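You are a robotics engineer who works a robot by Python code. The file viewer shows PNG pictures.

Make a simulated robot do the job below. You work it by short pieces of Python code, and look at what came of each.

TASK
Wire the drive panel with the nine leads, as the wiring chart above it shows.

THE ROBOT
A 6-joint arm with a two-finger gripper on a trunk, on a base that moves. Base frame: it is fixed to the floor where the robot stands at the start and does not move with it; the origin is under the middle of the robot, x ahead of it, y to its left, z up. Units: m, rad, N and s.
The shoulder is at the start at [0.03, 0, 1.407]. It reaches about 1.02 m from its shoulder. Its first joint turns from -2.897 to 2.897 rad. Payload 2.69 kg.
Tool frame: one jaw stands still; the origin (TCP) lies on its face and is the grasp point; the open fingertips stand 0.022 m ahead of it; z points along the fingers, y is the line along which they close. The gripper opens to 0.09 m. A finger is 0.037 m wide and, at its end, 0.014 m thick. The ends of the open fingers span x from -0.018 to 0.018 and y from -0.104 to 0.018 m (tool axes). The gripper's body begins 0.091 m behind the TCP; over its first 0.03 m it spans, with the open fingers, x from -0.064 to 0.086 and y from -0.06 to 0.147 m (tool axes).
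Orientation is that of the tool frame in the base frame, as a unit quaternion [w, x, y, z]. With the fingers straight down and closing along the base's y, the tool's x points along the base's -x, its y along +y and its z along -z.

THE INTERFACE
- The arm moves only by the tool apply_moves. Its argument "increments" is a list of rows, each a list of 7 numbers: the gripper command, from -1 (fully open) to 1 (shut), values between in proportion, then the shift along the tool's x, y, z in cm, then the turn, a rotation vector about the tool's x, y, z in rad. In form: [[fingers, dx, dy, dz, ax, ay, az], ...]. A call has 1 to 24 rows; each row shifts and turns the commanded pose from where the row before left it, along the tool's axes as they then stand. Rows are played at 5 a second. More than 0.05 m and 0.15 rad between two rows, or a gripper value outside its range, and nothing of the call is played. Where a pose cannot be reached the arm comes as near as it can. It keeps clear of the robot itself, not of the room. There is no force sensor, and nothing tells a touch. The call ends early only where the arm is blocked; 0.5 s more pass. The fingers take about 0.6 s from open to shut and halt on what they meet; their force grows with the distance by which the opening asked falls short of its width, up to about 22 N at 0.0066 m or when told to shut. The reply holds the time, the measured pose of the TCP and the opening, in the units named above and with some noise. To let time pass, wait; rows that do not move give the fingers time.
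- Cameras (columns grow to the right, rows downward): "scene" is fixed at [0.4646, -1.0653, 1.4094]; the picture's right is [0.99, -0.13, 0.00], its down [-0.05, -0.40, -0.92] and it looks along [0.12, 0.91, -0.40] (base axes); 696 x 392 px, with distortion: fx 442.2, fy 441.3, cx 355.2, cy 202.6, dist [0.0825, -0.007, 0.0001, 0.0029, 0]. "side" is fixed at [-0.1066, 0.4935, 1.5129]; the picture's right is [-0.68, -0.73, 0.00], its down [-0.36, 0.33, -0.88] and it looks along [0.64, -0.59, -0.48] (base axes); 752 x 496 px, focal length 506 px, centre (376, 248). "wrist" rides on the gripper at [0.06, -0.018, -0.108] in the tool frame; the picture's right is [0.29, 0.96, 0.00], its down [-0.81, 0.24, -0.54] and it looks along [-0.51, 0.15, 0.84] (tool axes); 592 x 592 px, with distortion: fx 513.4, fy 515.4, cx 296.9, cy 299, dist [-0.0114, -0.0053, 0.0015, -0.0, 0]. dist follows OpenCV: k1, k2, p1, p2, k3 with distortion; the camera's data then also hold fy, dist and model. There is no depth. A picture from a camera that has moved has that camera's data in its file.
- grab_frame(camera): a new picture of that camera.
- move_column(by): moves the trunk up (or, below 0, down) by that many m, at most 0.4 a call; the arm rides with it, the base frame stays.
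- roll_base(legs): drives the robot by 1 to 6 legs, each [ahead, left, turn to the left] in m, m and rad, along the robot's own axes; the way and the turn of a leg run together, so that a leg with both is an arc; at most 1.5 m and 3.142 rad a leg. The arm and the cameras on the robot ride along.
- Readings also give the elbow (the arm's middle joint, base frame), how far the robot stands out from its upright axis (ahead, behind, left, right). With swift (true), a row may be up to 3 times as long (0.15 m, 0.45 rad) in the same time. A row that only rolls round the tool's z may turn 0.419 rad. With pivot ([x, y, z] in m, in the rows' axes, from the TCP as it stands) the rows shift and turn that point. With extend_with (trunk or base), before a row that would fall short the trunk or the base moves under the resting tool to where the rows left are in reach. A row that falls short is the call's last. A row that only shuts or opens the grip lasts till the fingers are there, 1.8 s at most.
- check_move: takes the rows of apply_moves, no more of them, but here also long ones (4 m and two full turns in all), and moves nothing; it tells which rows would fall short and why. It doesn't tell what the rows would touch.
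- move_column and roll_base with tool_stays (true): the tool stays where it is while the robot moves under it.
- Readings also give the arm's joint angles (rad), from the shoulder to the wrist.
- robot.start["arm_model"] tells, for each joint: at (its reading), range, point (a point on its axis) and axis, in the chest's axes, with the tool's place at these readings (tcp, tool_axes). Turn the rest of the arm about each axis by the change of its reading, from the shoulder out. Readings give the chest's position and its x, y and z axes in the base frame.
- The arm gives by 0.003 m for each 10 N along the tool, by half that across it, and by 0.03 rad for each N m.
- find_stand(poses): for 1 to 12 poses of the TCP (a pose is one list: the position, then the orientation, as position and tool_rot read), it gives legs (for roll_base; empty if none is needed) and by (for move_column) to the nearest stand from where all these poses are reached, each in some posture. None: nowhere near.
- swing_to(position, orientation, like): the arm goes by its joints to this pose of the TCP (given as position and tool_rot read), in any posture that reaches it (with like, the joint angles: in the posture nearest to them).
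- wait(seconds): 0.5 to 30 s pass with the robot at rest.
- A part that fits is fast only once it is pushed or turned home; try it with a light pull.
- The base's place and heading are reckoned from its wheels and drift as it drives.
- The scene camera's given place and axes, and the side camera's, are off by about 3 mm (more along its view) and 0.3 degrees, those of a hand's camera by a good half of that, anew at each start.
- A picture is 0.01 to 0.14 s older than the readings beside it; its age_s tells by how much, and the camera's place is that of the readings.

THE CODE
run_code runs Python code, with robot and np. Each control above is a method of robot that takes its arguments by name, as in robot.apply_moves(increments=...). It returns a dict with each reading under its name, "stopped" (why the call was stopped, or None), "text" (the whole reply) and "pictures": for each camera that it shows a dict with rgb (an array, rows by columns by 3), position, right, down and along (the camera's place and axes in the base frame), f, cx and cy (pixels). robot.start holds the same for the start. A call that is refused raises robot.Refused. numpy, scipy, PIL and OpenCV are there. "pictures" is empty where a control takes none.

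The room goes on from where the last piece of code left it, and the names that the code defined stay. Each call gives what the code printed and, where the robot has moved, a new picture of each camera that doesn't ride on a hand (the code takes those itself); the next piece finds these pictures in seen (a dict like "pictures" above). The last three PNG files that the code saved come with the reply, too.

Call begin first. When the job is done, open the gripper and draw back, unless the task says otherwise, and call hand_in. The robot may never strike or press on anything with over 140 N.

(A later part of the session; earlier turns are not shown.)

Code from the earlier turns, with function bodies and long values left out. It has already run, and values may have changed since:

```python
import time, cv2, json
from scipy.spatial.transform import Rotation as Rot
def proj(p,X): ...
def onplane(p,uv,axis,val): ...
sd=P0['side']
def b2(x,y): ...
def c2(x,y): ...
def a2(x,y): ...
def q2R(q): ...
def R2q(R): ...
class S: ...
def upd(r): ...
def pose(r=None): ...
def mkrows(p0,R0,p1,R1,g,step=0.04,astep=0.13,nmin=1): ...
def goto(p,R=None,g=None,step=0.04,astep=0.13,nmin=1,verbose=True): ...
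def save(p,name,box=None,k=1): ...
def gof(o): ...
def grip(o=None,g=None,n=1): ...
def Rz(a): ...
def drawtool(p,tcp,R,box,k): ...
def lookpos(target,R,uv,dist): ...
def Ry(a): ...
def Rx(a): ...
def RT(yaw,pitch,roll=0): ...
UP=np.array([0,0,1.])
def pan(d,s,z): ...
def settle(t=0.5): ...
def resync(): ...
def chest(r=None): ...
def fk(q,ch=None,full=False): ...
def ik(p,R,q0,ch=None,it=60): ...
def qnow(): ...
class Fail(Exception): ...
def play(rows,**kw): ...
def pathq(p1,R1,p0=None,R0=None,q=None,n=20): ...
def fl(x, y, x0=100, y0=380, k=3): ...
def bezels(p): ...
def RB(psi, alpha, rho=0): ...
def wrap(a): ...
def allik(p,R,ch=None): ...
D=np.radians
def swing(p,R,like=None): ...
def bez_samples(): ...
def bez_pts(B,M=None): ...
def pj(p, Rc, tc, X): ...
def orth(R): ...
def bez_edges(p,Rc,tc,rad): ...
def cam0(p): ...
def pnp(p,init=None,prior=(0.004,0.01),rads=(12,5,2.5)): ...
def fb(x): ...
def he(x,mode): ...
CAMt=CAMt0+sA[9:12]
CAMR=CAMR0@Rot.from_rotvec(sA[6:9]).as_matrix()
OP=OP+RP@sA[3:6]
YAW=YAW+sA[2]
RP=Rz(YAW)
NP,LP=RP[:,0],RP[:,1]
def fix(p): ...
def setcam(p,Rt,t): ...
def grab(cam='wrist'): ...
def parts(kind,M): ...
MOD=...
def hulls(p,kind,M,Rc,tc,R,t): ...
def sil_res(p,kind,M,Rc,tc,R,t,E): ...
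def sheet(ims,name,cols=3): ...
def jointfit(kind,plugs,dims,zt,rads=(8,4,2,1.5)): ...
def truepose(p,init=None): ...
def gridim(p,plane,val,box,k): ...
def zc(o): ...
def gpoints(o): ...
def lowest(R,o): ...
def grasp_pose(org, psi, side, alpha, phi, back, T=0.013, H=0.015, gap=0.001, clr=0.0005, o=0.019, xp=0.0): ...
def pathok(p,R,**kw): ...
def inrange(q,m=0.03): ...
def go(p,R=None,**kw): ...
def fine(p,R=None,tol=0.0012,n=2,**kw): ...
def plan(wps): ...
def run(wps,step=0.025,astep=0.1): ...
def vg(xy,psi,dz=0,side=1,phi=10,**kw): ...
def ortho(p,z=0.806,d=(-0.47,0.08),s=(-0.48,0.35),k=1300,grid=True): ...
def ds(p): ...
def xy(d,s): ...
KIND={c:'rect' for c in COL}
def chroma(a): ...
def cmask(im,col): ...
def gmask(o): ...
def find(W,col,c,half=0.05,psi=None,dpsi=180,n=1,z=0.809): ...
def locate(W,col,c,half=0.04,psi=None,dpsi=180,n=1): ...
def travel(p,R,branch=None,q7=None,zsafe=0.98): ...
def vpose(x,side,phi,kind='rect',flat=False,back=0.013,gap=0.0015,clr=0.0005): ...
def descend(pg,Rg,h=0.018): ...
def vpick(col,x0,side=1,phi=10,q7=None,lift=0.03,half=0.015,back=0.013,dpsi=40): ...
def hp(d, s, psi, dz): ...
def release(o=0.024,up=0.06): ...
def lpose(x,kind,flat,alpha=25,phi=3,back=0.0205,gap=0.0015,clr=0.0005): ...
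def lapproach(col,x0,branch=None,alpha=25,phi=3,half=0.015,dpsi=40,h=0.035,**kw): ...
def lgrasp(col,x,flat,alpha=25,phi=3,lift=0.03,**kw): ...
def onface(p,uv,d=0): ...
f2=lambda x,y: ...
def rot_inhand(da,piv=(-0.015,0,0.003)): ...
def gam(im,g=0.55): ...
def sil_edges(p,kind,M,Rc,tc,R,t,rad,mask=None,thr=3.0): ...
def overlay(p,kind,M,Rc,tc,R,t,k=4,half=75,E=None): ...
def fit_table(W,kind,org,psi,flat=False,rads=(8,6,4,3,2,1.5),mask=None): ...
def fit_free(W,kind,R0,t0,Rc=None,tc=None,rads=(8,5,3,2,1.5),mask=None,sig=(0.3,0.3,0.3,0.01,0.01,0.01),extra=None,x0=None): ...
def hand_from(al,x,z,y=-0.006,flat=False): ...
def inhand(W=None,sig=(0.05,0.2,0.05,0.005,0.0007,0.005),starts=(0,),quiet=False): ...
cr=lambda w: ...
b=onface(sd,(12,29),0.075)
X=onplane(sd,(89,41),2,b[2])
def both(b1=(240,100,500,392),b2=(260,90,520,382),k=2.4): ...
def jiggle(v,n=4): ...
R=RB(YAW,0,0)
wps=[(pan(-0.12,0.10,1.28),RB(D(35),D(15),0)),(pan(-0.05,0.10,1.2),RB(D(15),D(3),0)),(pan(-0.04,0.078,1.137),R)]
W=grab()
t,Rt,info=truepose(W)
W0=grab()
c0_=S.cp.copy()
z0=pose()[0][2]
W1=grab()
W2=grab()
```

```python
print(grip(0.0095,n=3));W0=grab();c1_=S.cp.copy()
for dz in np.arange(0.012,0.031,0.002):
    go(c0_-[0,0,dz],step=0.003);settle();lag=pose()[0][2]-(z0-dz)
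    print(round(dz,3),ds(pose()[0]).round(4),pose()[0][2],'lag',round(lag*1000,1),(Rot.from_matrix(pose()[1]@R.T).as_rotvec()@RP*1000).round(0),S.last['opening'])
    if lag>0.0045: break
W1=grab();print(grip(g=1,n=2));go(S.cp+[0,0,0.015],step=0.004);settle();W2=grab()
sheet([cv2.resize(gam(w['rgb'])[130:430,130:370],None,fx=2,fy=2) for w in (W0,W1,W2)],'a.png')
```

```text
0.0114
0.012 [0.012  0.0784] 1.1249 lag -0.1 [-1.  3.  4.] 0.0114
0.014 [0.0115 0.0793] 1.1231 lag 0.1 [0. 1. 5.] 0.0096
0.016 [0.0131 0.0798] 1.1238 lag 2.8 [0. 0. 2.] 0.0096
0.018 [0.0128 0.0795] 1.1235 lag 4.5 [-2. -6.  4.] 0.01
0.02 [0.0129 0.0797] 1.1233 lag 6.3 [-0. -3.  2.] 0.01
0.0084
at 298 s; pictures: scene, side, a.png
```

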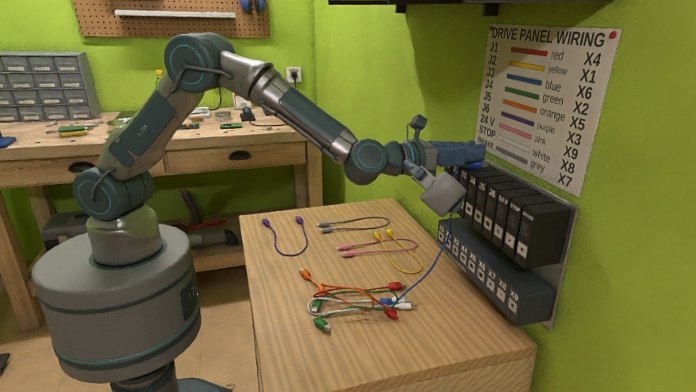

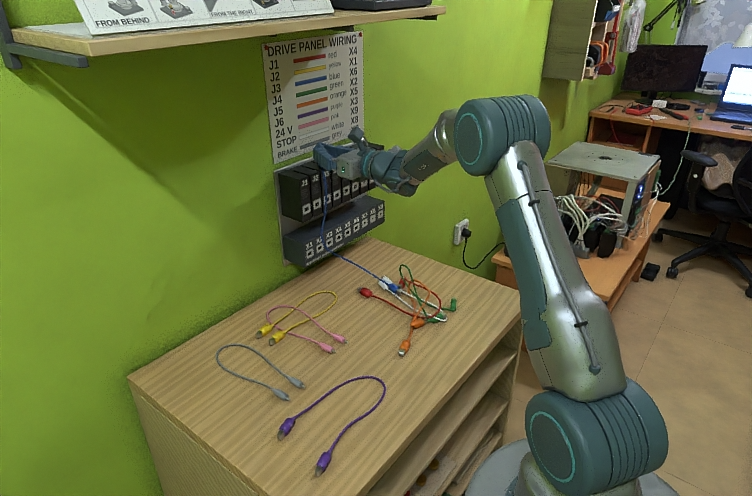

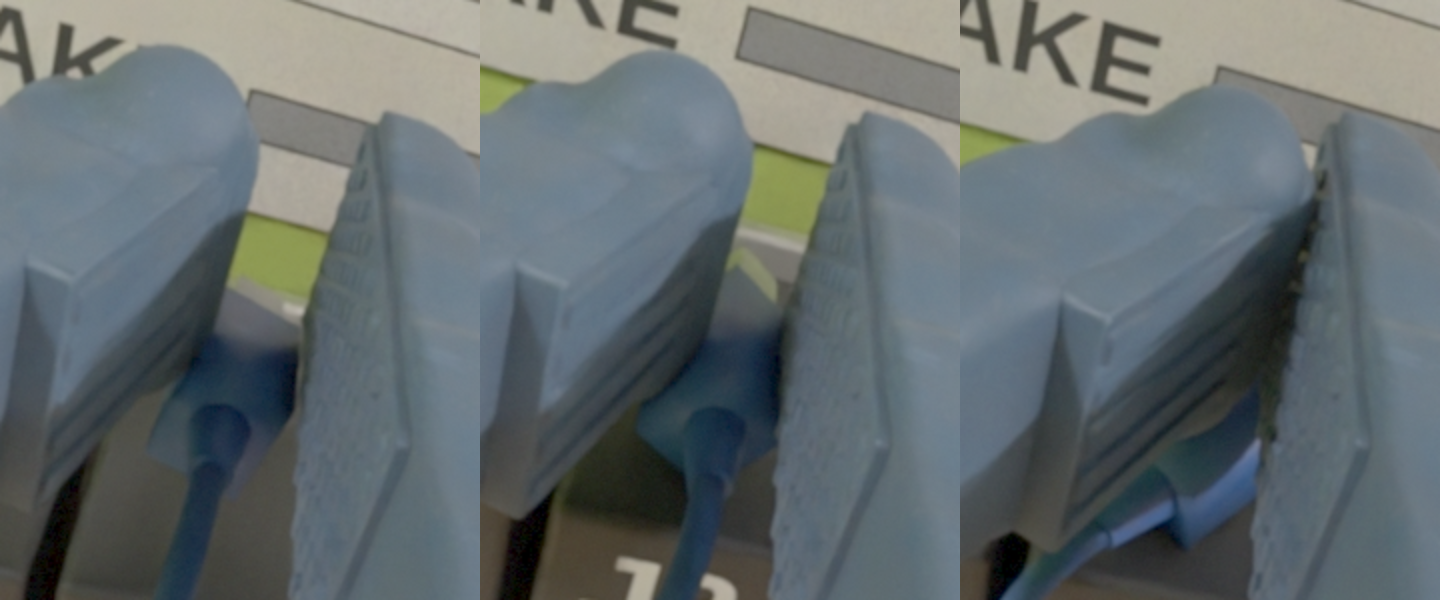

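```python
go(S.cp+[0,0,0.02],step=0.01);grip(0.05);go(S.cp+[0,0,0.01]-0.01*NP,RB(YAW+D(5),D(15),0));settle();W=grab()
ZT=1.0946
try: o=locate(W,'blue',xy(0.01,0.08),0.04)
finally: ZT=0.8
save(gam(W['rgb']),'a.png',k=1.5)
```

```text
blue score 0.13 ds [0.006  0.0456] psi 4.6 up [(23, 0.15), (21, 0.13)]
at 302 s; pictures: scene, side, a.png
```

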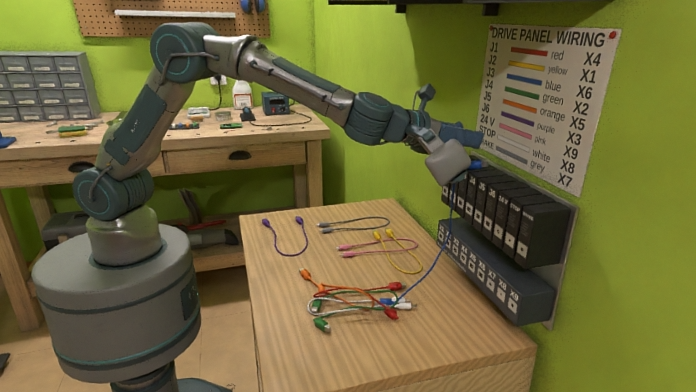

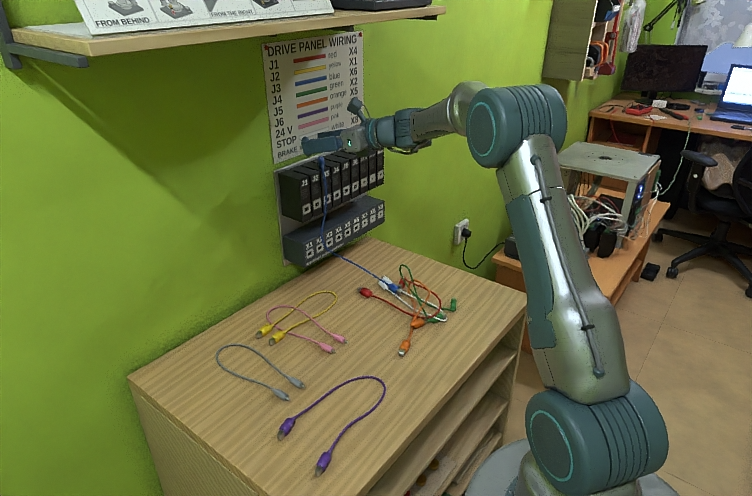

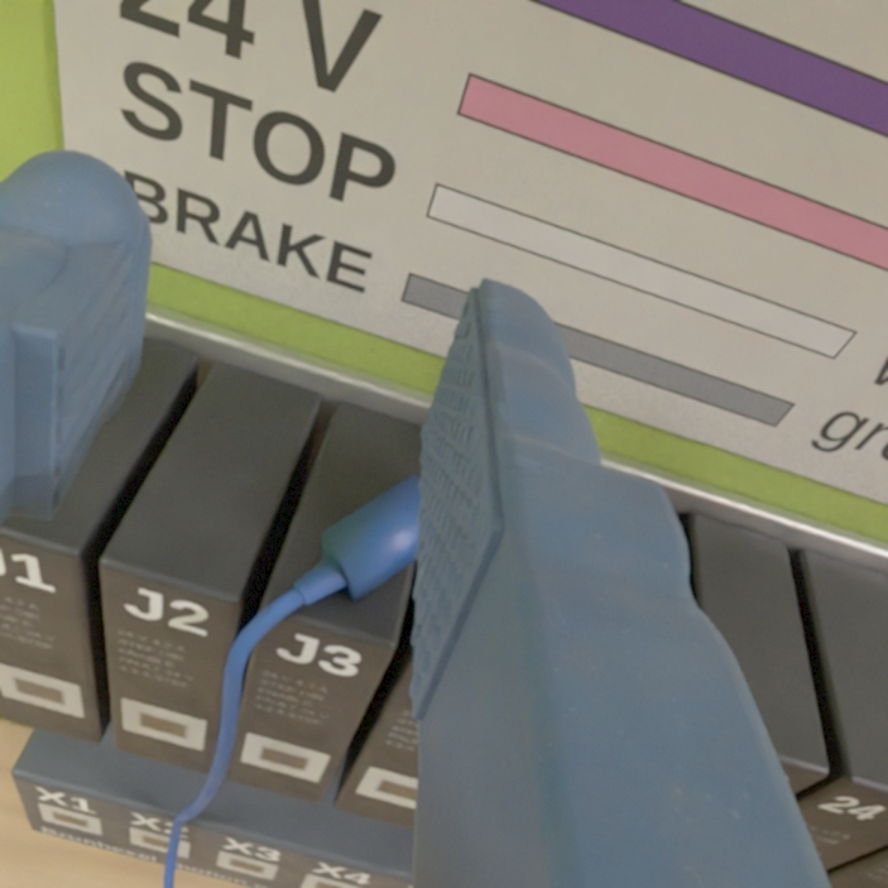

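```python
go(S.cp-0.025*LP);settle();W=grab()
def find2(W,col,c,zt,**kw):
    global ZT
    ZT=zt
    try:
        out=[]
        for x0,sc_ in find(W,col,c,z=zt+0.009,**kw):
            c_=[(*fit_table(W,KIND[col],x0[:2],x0[2],fl_),fl_) for fl_ in([False,True] if KIND[col]=='rect' else [False])]
            x,qq,im,fl_=max(c_,key=lambda r:r[1][0]*r[1][1])
            print(col,'score %.2f'%sc_,'ds',ds(x).round(4),'psi %.1f'%np.degrees(x[2]),'flat' if fl_ else 'up',[r[1] for r in c_]);out.append((x,fl_,im,c_))
    finally: ZT=0.8
    return out
o=find2(W,'blue',xy(0.025,0.075),1.0946,half=0.03);sheet([c[2] for c in o[0][3]],'a.png')
x=o[0][0]
for dp in (-10,0,10):
  for al in (3,10): print(dp,al,allik(np.r_[x[:2],1.115]-0.02*NP,RB(x[2]+D(dp),D(al),0)))
print(qnow())
```

```text
blue score 1.12 ds [0.0353 0.0865] psi -23.6 up [(70, 0.5), (65, 0.46)]
-10 3 [array([ 0.1325,  0.6538,  0.    ,  1.518 ,  0.7544, -0.6927,  2.5419]), array([ 0.1325,  0.6538,  0.    ,  1.518 , -2.3872,  0.6927, -0.5997])]
-10 10 [array([ 0.1349,  0.6275,  0.    ,  1.4799,  0.9531, -0.5543,  2.3517]), array([ 0.1349,  0.6275,  0.    ,  1.4799, -2.1885,  0.5543, -0.7899])]
0 3 [array([ 0.1975,  0.624 ,  0.    ,  1.5728,  0.3801, -0.6079,  2.8371]), array([ 0.1975,  0.624 ,  0.    ,  1.5728, -2.7615,  0.6079, -0.3045])]
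0 10 [array([ 0.1987,  0.5969,  0.    ,  1.5345,  0.5162, -0.4343,  2.7046]), array([ 0.1987,  0.5969,  0.    ,  1.5345, -2.6254,  0.4343, -0.437 ])]
10 3 [array([ 0.267 ,  0.6158,  0.    ,  1.5879, -0.0549, -0.5826, -3.0963]), array([0.267 , 0.6158, 0.    , 1.5879, 3.0867, 0.5826, 0.0453])]
10 10 [array([ 0.2669,  0.5885,  0.    ,  1.5495, -0.0774, -0.3952, -3.0743]), array([0.2669, 0.5885, 0.    , 1.5495, 3.0642, 0.3952, 0.0673])]
[0.466 0.623 0.    1.288 1.573 0.688 1.344]
at 303 s; pictures: scene, side, a.png
```

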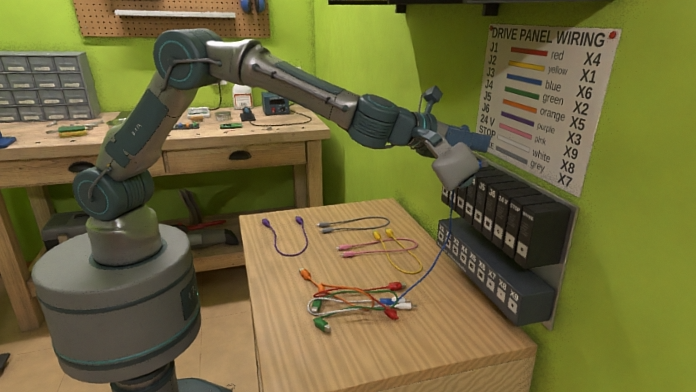

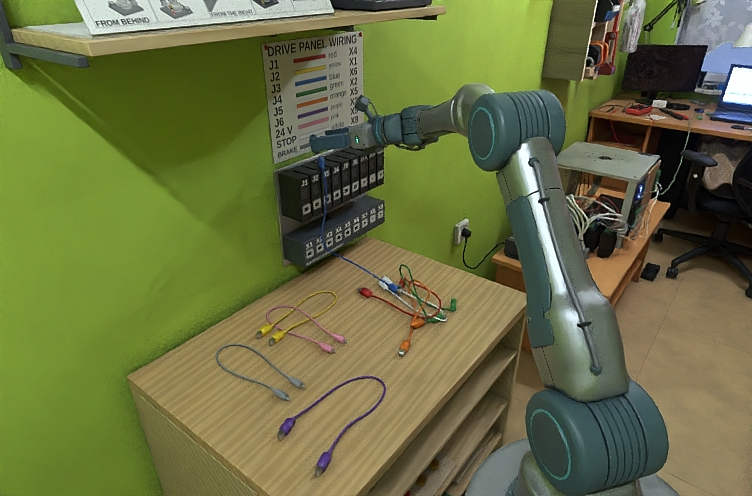

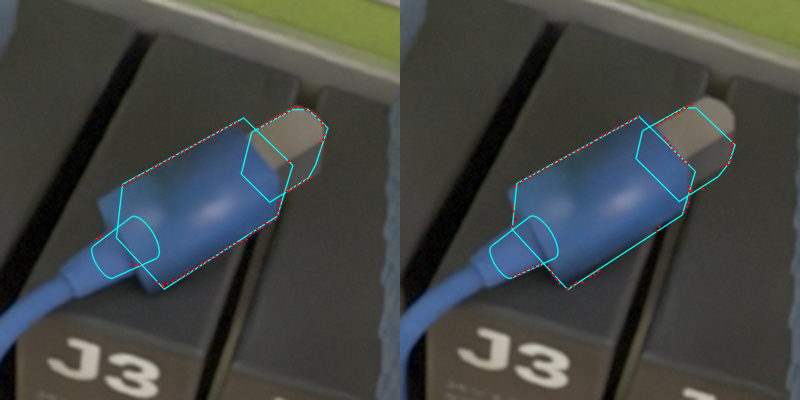

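```python
res=[]
for dz in (0.004,0.012):
  for pit in (0,15):
    t0=onplane(W,proj(W,np.r_[x[:2],1.102]),2,1.102+dz)
    res.append(fit_free(W,'rect',Rz(x[2])@Ry(D(pit)),t0,mask=gmask(0.05),rads=(12,8,5,3,2,1.5)))
res.sort(key=lambda r:-r[2][0])
for R_,t_,qq,im in res: print(qq,ds(t_),t_[2],Rot.from_matrix(R_).as_euler('ZYX',degrees=True))
sheet([r[3] for r in res[:2]],'a.png')
```

```text
(124, 0.81) [0.0303 0.0863] 1.1071533512626133 [-31.1971 -14.7289   3.5523]
(122, 0.8) [0.0302 0.0864] 1.1072713031207295 [-31.3038 -14.9274   3.6529]
(121, 0.79) [0.0302 0.0864] 1.1072162601698052 [-31.2864 -14.8853   3.6116]
(121, 0.79) [0.0302 0.0864] 1.1072589723764237 [-31.29   -14.9032   3.6395]
at 303 s; pictures: a.png
```

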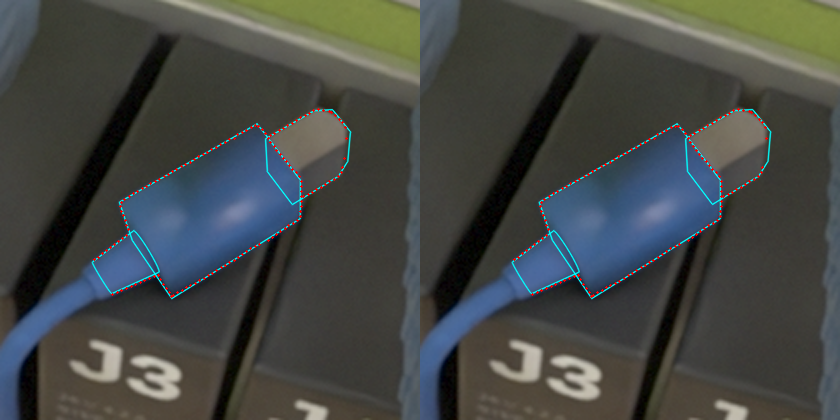

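```python
Rp_,tp_=res[0][:2];ps=D(-31.2);R=RB(ps,D(1),0)
pin=tp_-Rp_[:,0]*0.0215
pg=pin-R@np.array([0,-0.008,0.003]);pg[2]=1.0933+0.0185
go(S.cp+[0,0,0.02]-0.06*NP);grip(0.03)
p=pg+[0,0,0.035];q=allik(p-0.05*NP,R)[0];print(q)
swing(p-0.05*NP+[0,0,0.01],R,like=q);print(fine(p,R));W=grab()
R_,t_,qq,im=fit_free(W,'rect',Rp_,tp_,mask=gmask(0.03),sig=(0.1,0.1,0.1,0.003,0.003,0.003));print(qq,ds(t_),t_[2],Rot.from_matrix(R_).as_euler('ZYX',degrees=True))
pin=t_-R_[:,0]*0.0215;pg=pin-R@np.array([0,-0.008,0.003]);pg[2]=1.0933+0.0185
grip(0.021);print(fine(pg+[0,0,0.012],R,step=0.01));c0_=S.cp.copy();z0=pose()[0][2]
for dz in np.arange(0.003,0.018,0.002):
    go(c0_-[0,0,dz],step=0.002);settle();lag=pose()[0][2]-(z0-dz)
    print(round(dz,3),pose()[0][2],'lag',round(lag*1000,1))
    if lag>0.0028: break
W1=grab();sheet([im,gam(W1['rgb'])[130:550,80:500]],'a.png');t,Rt,info=truepose(W1);print(t[2],info['n'],W1['tcp'][2])
```

```text
[ 0.1628  0.4911  0.      1.7357  0.593  -0.7295  2.684 ]
swung [ 0.7749 -0.2099  1.1573] [ 0.157  0.469  0.     1.73   0.62  -0.709  2.655] 307.4
[0.8567 0.0129 0.5   ]
(100, 0.69) [0.0307 0.0862] 1.1066383816575929 [-30.7028 -13.0866   1.8449]
[-0.3442  0.6527 -0.9   ]
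0.003 1.1205 lag 0.6
0.005 1.118 lag 0.1
0.007 1.1162 lag 0.3
0.009 1.1144 lag 0.5
0.011 1.1109 lag -1.0
0.013 1.1107 lag 0.8
0.015 1.1106 lag 2.7
0.017 1.1105 lag 4.6
1.1103283660307417 42 1.1096840100159546
at 322 s; pictures: scene, side, a.png
```

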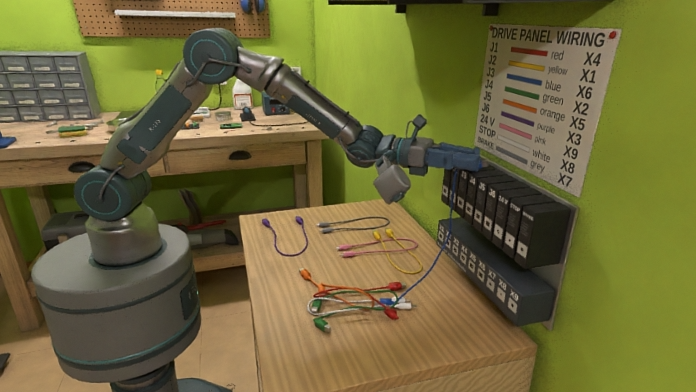

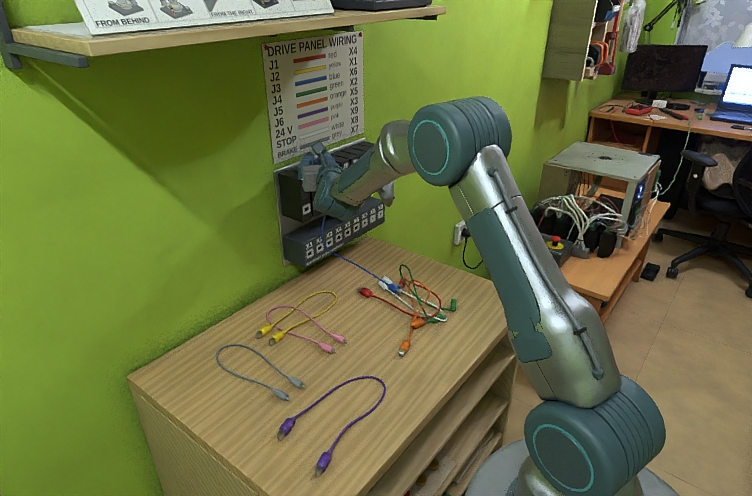

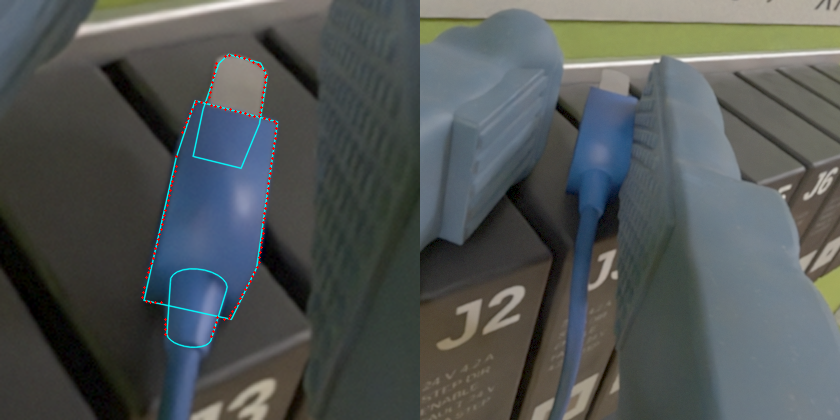

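```python
go(S.cp+[0,0,0.004]);settle();print(grip(g=1,n=2));pm,Rm=pose()
S.Rh=Rm.T@R_;S.th=Rm.T@(t_-pm);S.th[1]=-0.006;S.kind='rect';print(S.th)
go(S.cp+[0,0,0.012],step=0.005);settle();im=inhand(starts=(0,-8,8))
go(S.cp-0.06*NP,step=0.02);settle();im2=inhand()
sheet([im,im2],'a.png')
```

```text
0.0117
[-0.0036 -0.006   0.0253]
in hand (42, 0.91) [-4.8 -5.9 25.2] alpha 12.3 side -0.1 roll -0.5 open 0.0117
in hand (43, 0.91) [-4.7 -6.  24.9] alpha 12.3 side -0.0 roll -0.4 open 0.0117
at 327 s; pictures: scene, side, a.png
```

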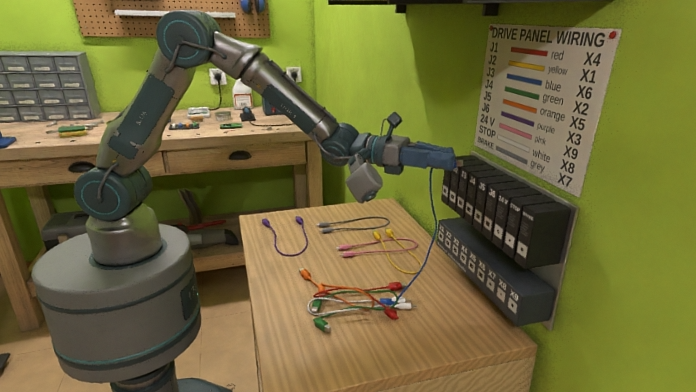

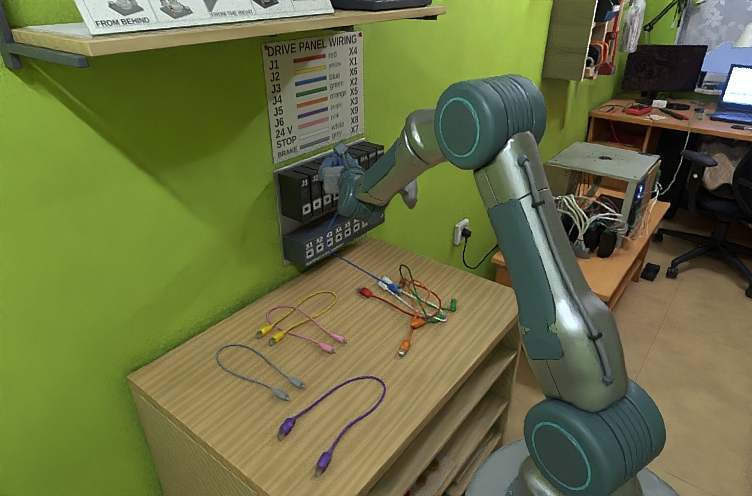

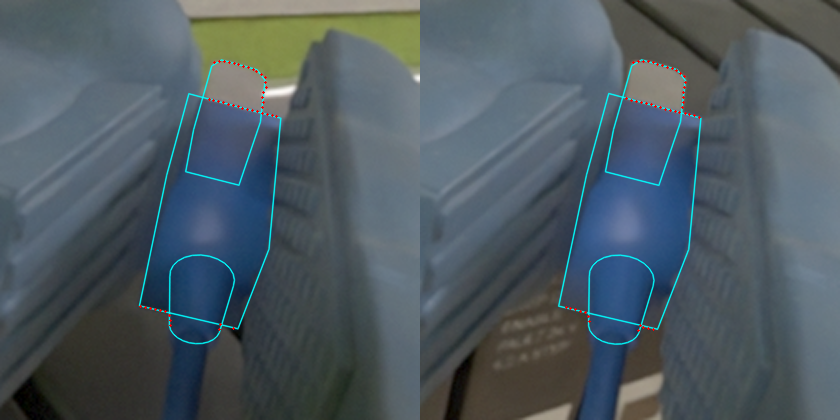

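```python
def jack(row,col): return OP-LP*0.036*(col-1)+UP*0.12*row
def ins_R(rho=-90):
    if S.kind=='rect':
        c=[RP@Rx(D(a))@S.Rh.T for a in (90,-90,0,180)]
        c=c[:2];return max(c,key=lambda R:R[:,1]@(RP@Rx(D(rho))@[0,-1,0]))
    a=S.Rh[:,0];y=np.array([0,1.,0])-a*a[1];y/=np.linalg.norm(y)
    return RP@Rx(D(rho))@np.array([a,-y,np.cross(a,-y)])
def ins_p(J,R,depth):   # depth of the nose tip past the face
    return J+NP*(depth-MOD[S.kind]['nl'])-R@S.th
def tip_err(J,t,Rt): return (t+Rt@(S.th+S.Rh[:,0]*MOD[S.kind]['nl'])-J)@RP
def view(W,t=None,Rt=None,J=None,box=(130,130,400,420),k=2):
    im=cv2.resize(gam(W['rgb'],0.7)[box[1]:box[3],box[0]:box[2]],None,fx=k,fy=k,interpolation=cv2.INTER_CUBIC)
    dr=lambda u,c:cv2.polylines(im,[(((u-box[:2]+.5)*k-.5)*16).astype(np.int32)],True,c,1,cv2.LINE_AA,4)
    if J is not None:
        X=np.array([J+LP*a*0.012+UP*b*0.011 for a,b in[(1,1),(1,-1),(-1,-1),(-1,1)]]);dr(pj(W,Rt@CAMR,t+Rt@CAMt,X),(255,255,0))
        for u,h in hulls(W,S.kind,MOD[S.kind],CAMR,CAMt,S.Rh,S.th)[:2]: dr(u[h],(0,255,255))
    return im
def measure(J):
    settle();W=grab();t,Rt,info=truepose(W);e=tip_err(J,t,Rt);a=Rt@S.Rh[:,0]@RP
    print('tip (in,left,up) mm',(e*1000).round(2),'axis yaw %.1f pitch %.1f'%(np.degrees(a[1]),np.degrees(a[2])),'n',info['n'],'read',(tip_err(J,*pose())*1000).round(1))
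    S.W,S.t,S.Rt=W,t,Rt;S.bias=t-pose()[0]
    return e
def align(J,depth=-0.004,tol=0.0005,n=6):
    for i in range(n):
        e=measure(J);e[0]-=depth
        if np.abs(e[1:]).max()<tol and abs(e[0])<0.0012: break
        go(S.cp-RP@e*0.85,step=0.005)
    return e
J=jack(1,3);R=ins_R()
wps=[(pan(-0.07,0.07,1.06),RB(D(-10),D(5),D(-45))),(ins_p(J,R,-0.03),R)];print(plan(wps));run(wps)
fine(ins_p(J,R,-0.005),R,step=0.01,n=1);align(J);im=inhand(S.W);measure(J)
sheet([view(S.W,S.t,S.Rt,J),gam(S.W['rgb'])],'a.png')
```

```text
(True, array([ 0.3754,  0.6407,  0.    ,  1.9039, -0.3839, -1.0086,  1.7918]))
tip (in,left,up) mm [-4.76 -0.32  0.47] axis yaw -0.0 pitch 0.2 n 102 read [-4.9  0.8  0.7]
in hand (38, 0.84) [-1.9 -6.8 18.2] alpha 11.0 side -1.3 roll 2.2 open 0.0117
tip (in,left,up) mm [-10.72   3.55  -0.68] axis yaw -1.4 pitch -1.1 n 103 read [-10.8   4.6  -0.5]
at 334 s; pictures: scene, side, a.png
```

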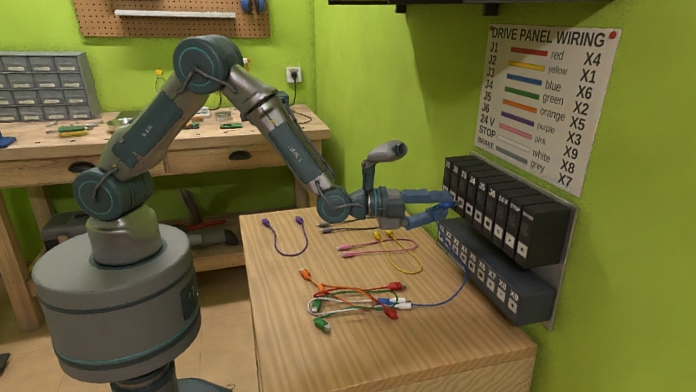

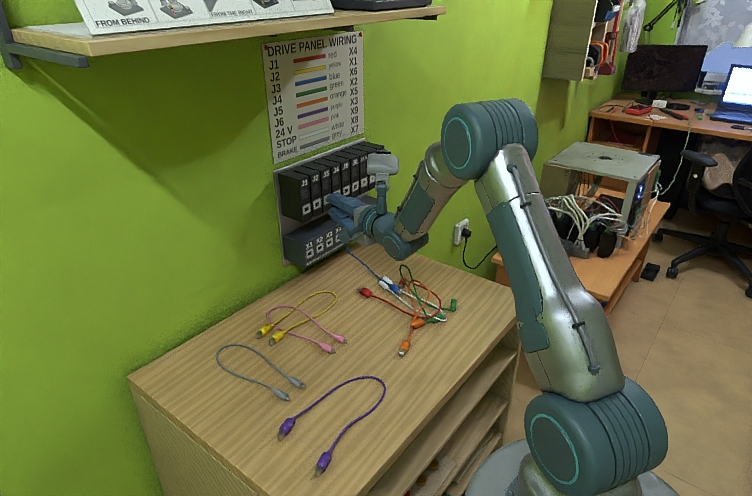

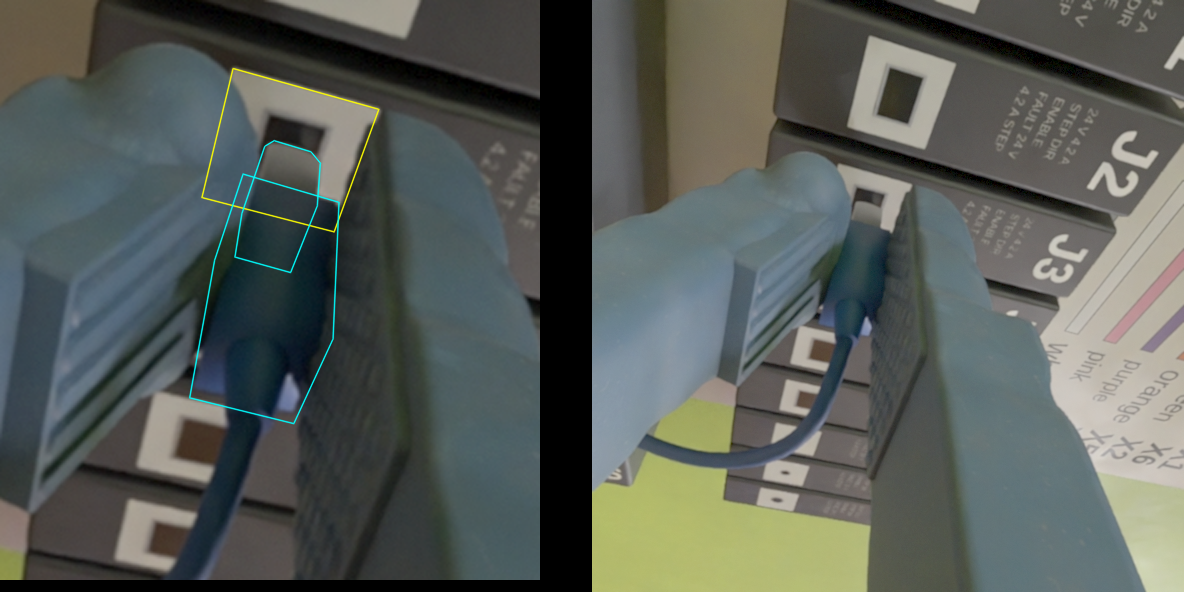

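```python
S.Rh,S.th=hand_from(12.3,-4.7,25.0,-0.006)
e=measure(J);ims=[view(S.W,S.t,S.Rt,J)]
def push(J,dist,step=0.002,maxlag=0.003,verbose=True):
    c0=S.cp.copy();e0=tip_err(J,pose()[0]+S.bias,pose()[1]);log=[]
    for d in np.linspace(0,dist,int(np.ceil(abs(dist)/step-1e-6))+1)[1:]:
        go(c0+NP*d,step=0.002);settle();e=tip_err(J,pose()[0]+S.bias,pose()[1]);lag=e0[0]+d-e[0]
        log.append('%.0f:(%.1f %.1f %.1f) lag %.1f'%(d*1000,*(e*1000),lag*1000))
        if abs(lag)>maxlag: break
    if verbose: print(' | '.join(log),'open',S.last['opening'])
    return e,lag
push(J,0.012);measure(J);ims.append(view(S.W,S.t,S.Rt,J));sheet(ims,'a.png')
```

```text
tip (in,left,up) mm [-4.65 -0.38  0.43] axis yaw -0.0 pitch 0.2 n 102 read [-4.7  0.7  0.7]
2:(-1.9 -2.1 0.2) lag -0.7 | 4:(-1.6 -1.2 0.6) lag 1.0 | 6:(0.4 -1.3 -0.1) lag 1.0 | 8:(3.0 -1.4 0.5) lag 0.4 | 10:(3.5 -0.8 1.3) lag 1.9 | 12:(5.3 -1.7 -0.1) lag 2.1 open 0.0117
tip (in,left,up) mm [ 6.2  -0.43  0.07] axis yaw 0.1 pitch 0.2 n 114 read [ 5.3 -0.7  0.2]
at 342 s; pictures: scene, side, a.png
```

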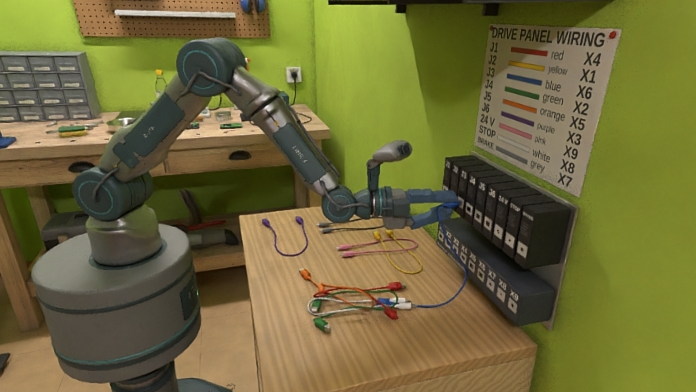

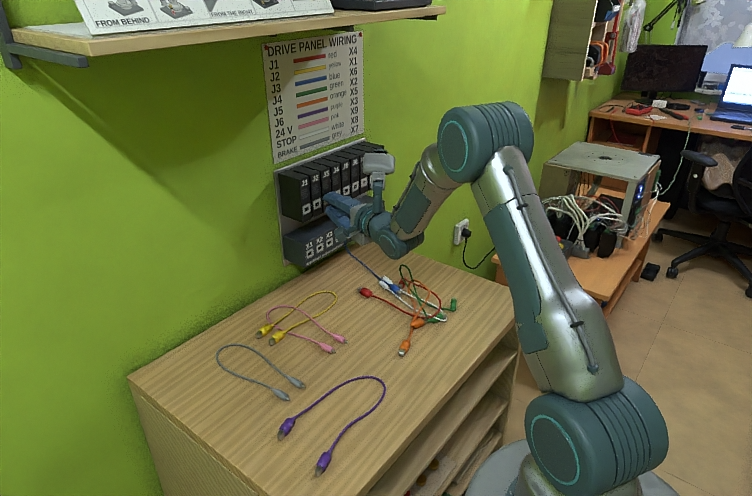

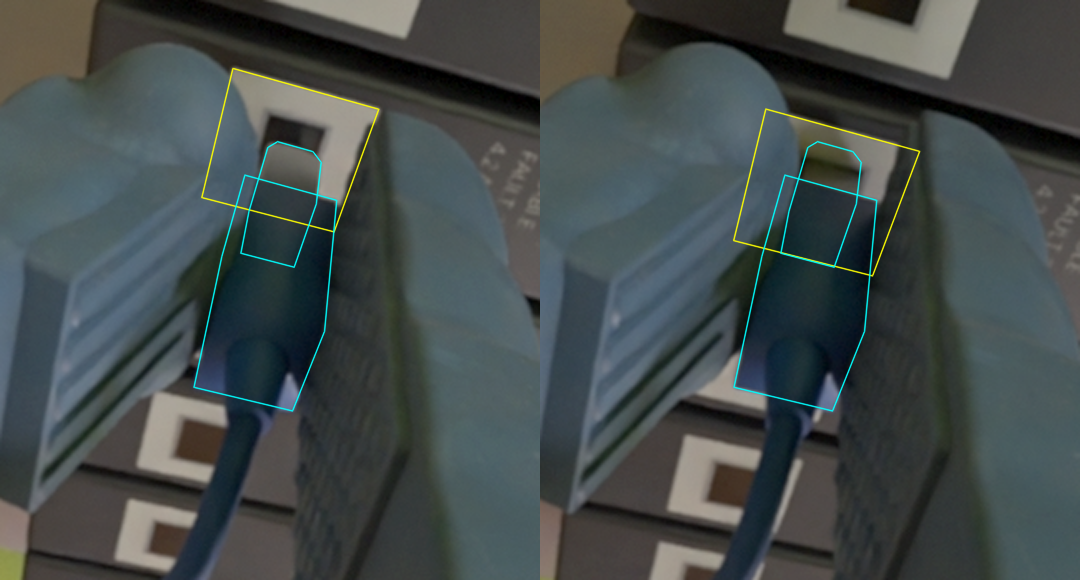

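```python
push(J,0.002);e=measure(J);D0=e[0];ims=[]
print(grip(0.018,n=3));W=grab();ims.append(view(W,*truepose(W)[:2],J))
S.Rh,S.th=hand_from(0,0,24.7,-0.0060);R=ins_R();p=ins_p(J,R,D0)+[0,0,0.0012]
off=S.cp-S.t;print('off',off)
go(p+off,R,step=0.004,astep=0.04);e=measure(J);ims.append(view(S.W,S.t,S.Rt,J))
sheet(ims,'a.png')
```

```text
2:(8.2 0.6 1.1) lag 0.1 open 0.0117
tip (in,left,up) mm [ 7.62 -0.49  0.14] axis yaw 0.0 pitch 0.1 n 112 read [7.2 0.3 1.1]
0.0174
off [0.0022 0.0001 0.0011]
tip (in,left,up) mm [ 9.29 -0.43  2.17] axis yaw -0.3 pitch -0.1 n 139 read [ 9.  -1.3  2. ]
at 346 s; pictures: scene, side, a.png
```

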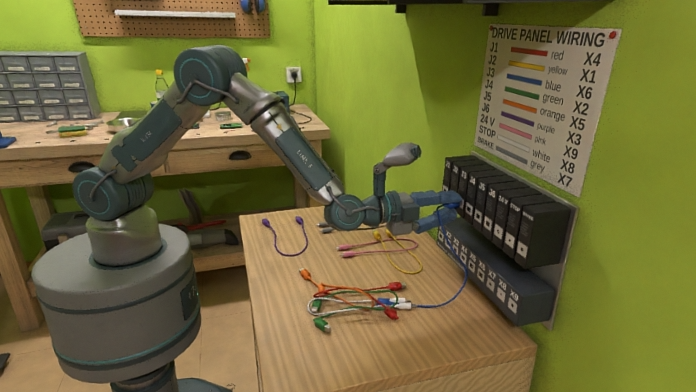

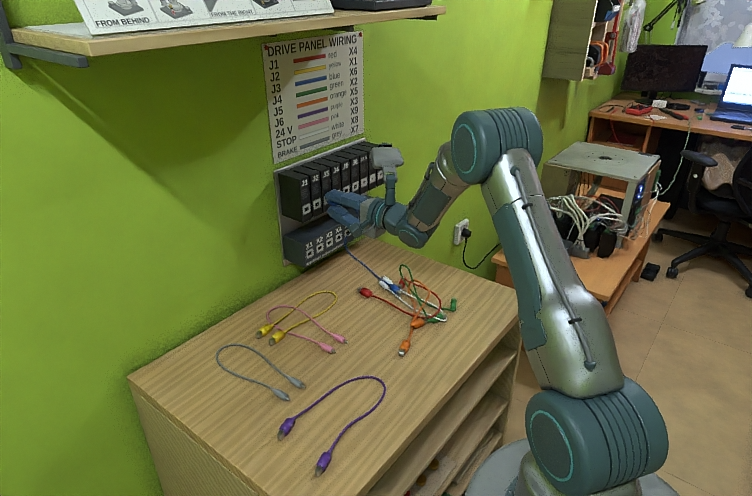

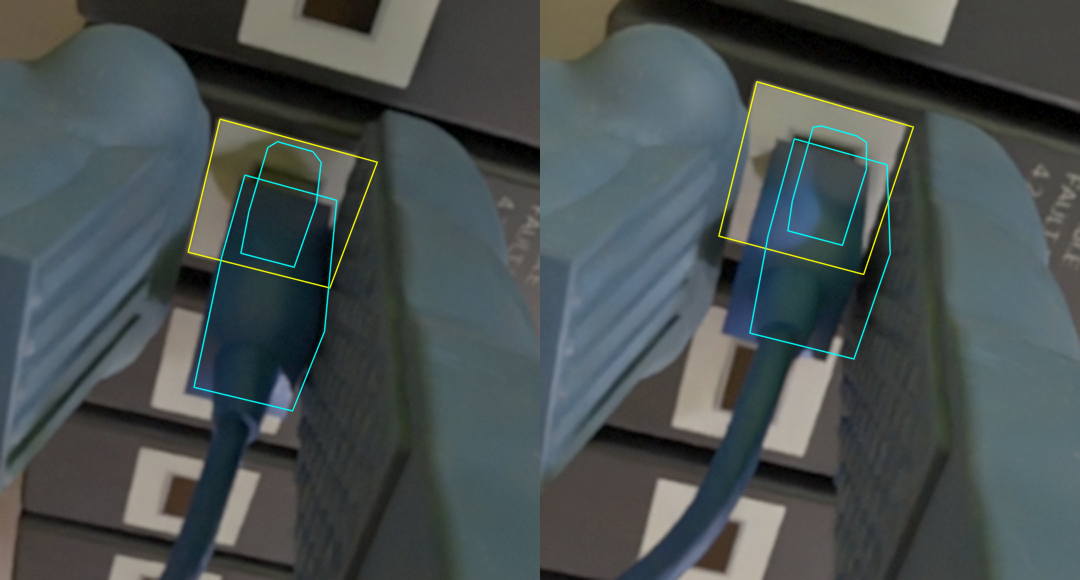

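```python
align(J+[0,0,0.0004],depth=D0,tol=0.0008,n=3);t,Rt=S.t,S.Rt
print(grip(g=1,n=2));e=measure(J);ims=[view(S.W,S.t,S.Rt,J)]
push(J,-0.014,maxlag=0.004);go(S.cp-0.04*NP+[0,0,0.03],step=0.02);settle();ims.append(inhand());sheet(ims,'a.png')
```

```text
tip (in,left,up) mm [ 9.29 -0.45  1.74] axis yaw -0.3 pitch -0.1 n 139 read [ 9.  -1.3  1.5]
tip (in,left,up) mm [ 8.59 -0.1   0.04] axis yaw -0.3 pitch -0.1 n 141 read [ 8.2 -0.7  0. ]
0.0119
tip (in,left,up) mm [ 8.86 -0.14  0.68] axis yaw 0.1 pitch -0.2 n 127 read [ 8.4 -0.7  0.6]
-2:(8.2 0.0 0.5) lag -1.3 | -4:(3.9 0.5 0.4) lag 1.0 | -6:(1.5 1.0 -0.1) lag 1.3 | -8:(0.1 1.0 -0.1) lag 0.7 | -10:(-2.7 -0.5 -0.1) lag 1.5 | -12:(-5.0 0.9 0.6) lag 1.8 | -14:(-6.6 -0.4 0.6) lag 1.5 open 0.0119
in hand (36, 0.88) [ 0.1 -6.4 22.5] alpha -0.6 side -0.3 roll -0.8 open 0.0119
at 358 s; pictures: scene, side, a.png
```

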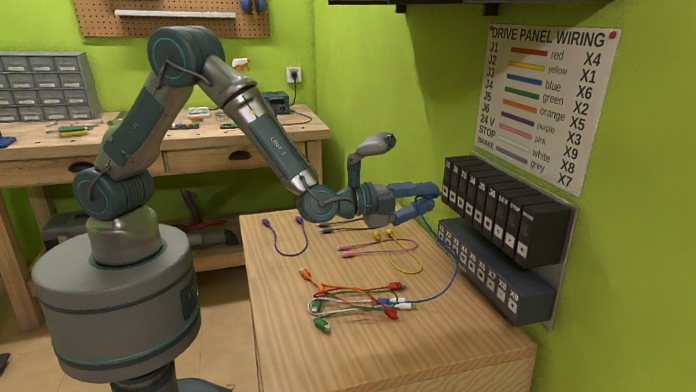

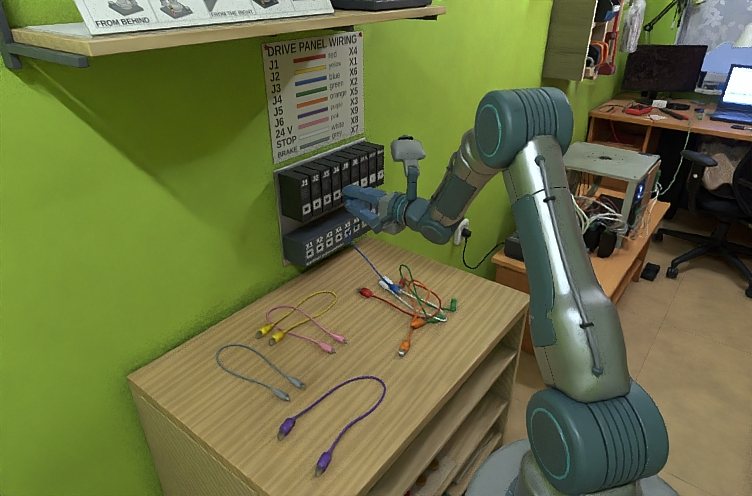

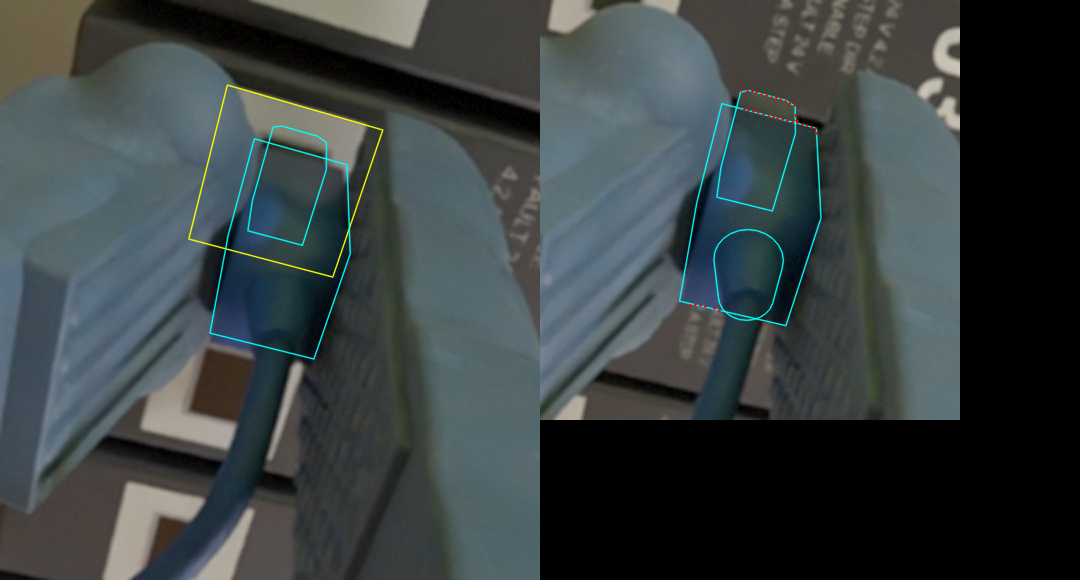

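```python
Rr=RB(D(-81),D(10),D(-5))
wps=[(pan(-0.15,0.08,1.08),RB(D(-45),D(5),D(-45))),(pan(-0.22,0.10,1.16),Rr),(pan(-0.24,0.10,1.27),Rr),(pan(-0.275,-0.33,1.27),Rr)]
print(plan(wps));run(wps,step=0.02);robot.wait(seconds=2);settle();both((200,60,460,352),(200,100,460,392))
```

```text
(False, array([-0.7466,  0.4011,  0.    ,  1.4204,  1.9329, -2.0936,  1.8868]))
Traceback (most recent call last):
  File "code61", line 4, in <module>
    print(plan(wps));run(wps,step=0.02);robot.wait(seconds=2);settle();both((200,60,460,352),(200,100,460,392))
                     ~~~^^^^^^^^^^^^^^^
  File "code31", line 10, in run
    if not ok: raise Fail('plan not ok %s'%q)
               ^^^^^^^^^^^^^^^^^^^^^^^^^^^^^^
Fail: plan not ok [-0.7466  0.4011  0.      1.4204  1.9329 -2.0936  1.8868]
at 358 s; pictures: none, as the robot has not moved
```

```python
Rh_=RB(D(-45),D(10),D(-15))
wps=[(pan(-0.15,0.08,1.08),RB(D(-45),D(5),D(-45))),(pan(-0.22,0.10,1.16),Rh_),(pan(-0.24,0.10,1.27),Rh_),(pan(-0.24,-0.15,1.27),Rh_),(pan(-0.24,-0.34,1.27),Rh_)]
print(plan(wps));run(wps,step=0.02);robot.wait(seconds=2);settle();both((200,60,460,352),(130,100,390,452))
```

```text
(True, array([-0.8122,  0.1661,  0.    ,  1.7553,  1.7533, -1.58  ,  1.6642]))
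at 373 s; pictures: scene, side, a.png
```

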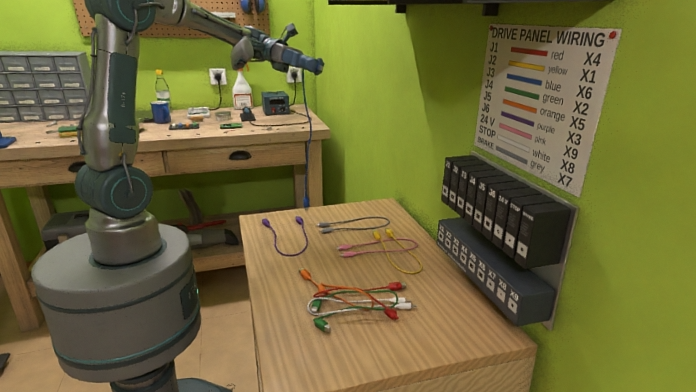

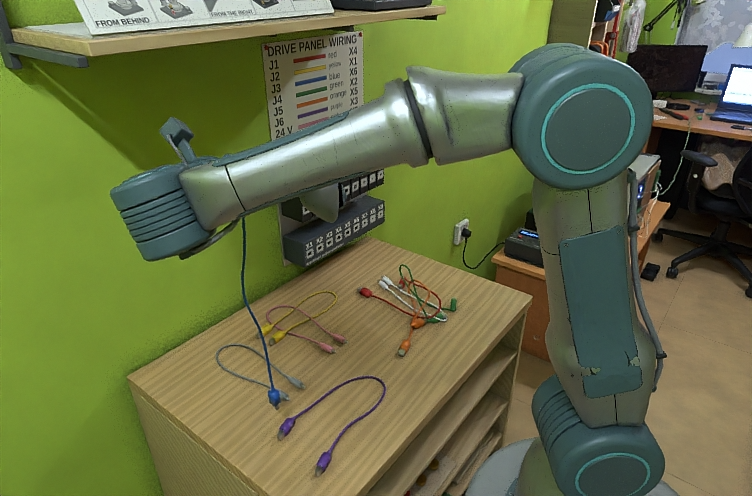

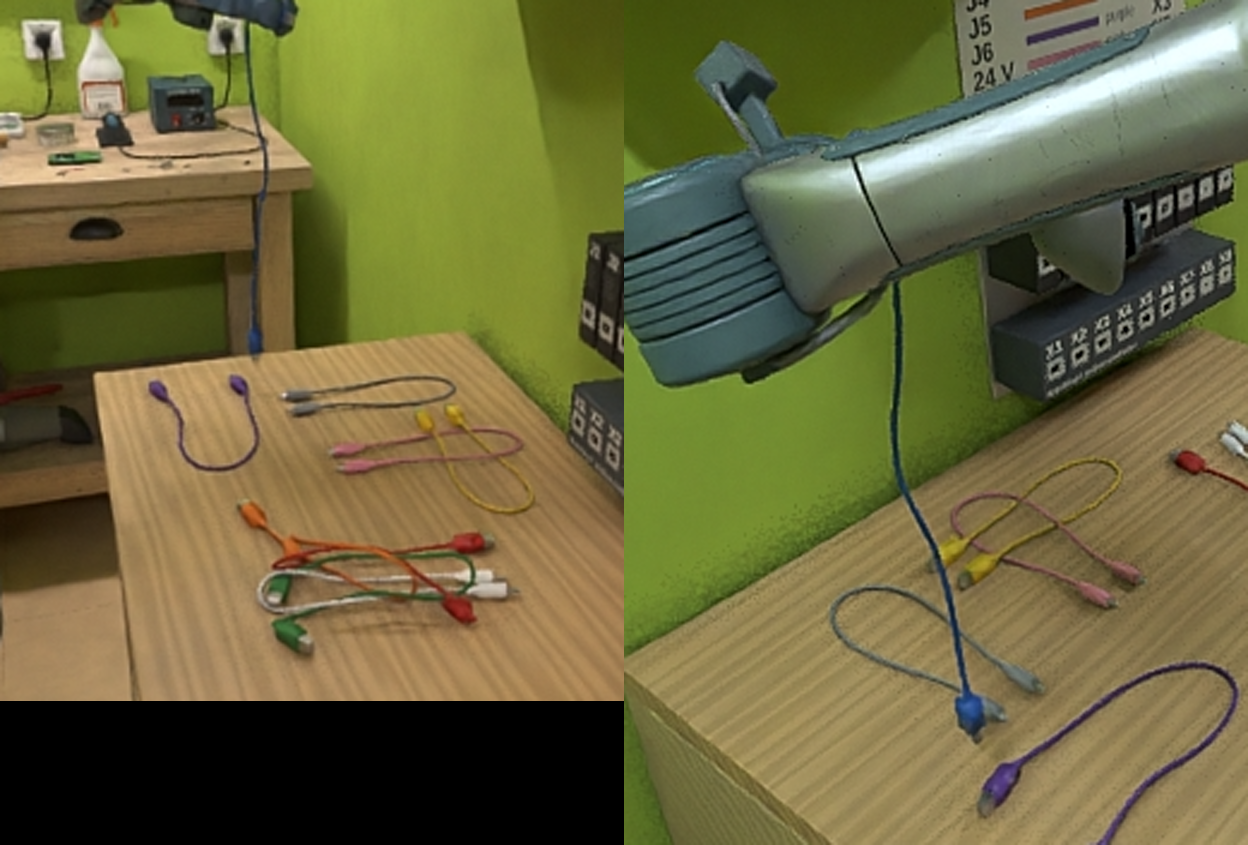

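```python
R1=RB(D(-50),D(15),D(-12));R2=RB(D(-65),D(25),D(-8));R3=RB(D(-85),D(28),D(-3))
wps=[(pan(-0.305,-0.37,1.26),Rh_),(pan(-0.305,-0.37,1.205),Rh_),(pan(-0.305,-0.33,1.16),R1),(pan(-0.305,-0.22,1.05),R2),(pan(-0.33,-0.14,0.95),R3),(pan(-0.39,-0.10,0.87),R3)]
print(plan(wps));run(wps,step=0.012);settle();print(S.last['opening'],lowest(R3,0.02).min());both((200,130,460,352),(200,230,460,492))
```

```text
(True, array([-0.3049,  0.5503,  0.    ,  2.3313,  1.9371, -1.1582,  2.807 ]))
0.0121 -0.026626364264741836
at 385 s; pictures: scene, side, a.png
```

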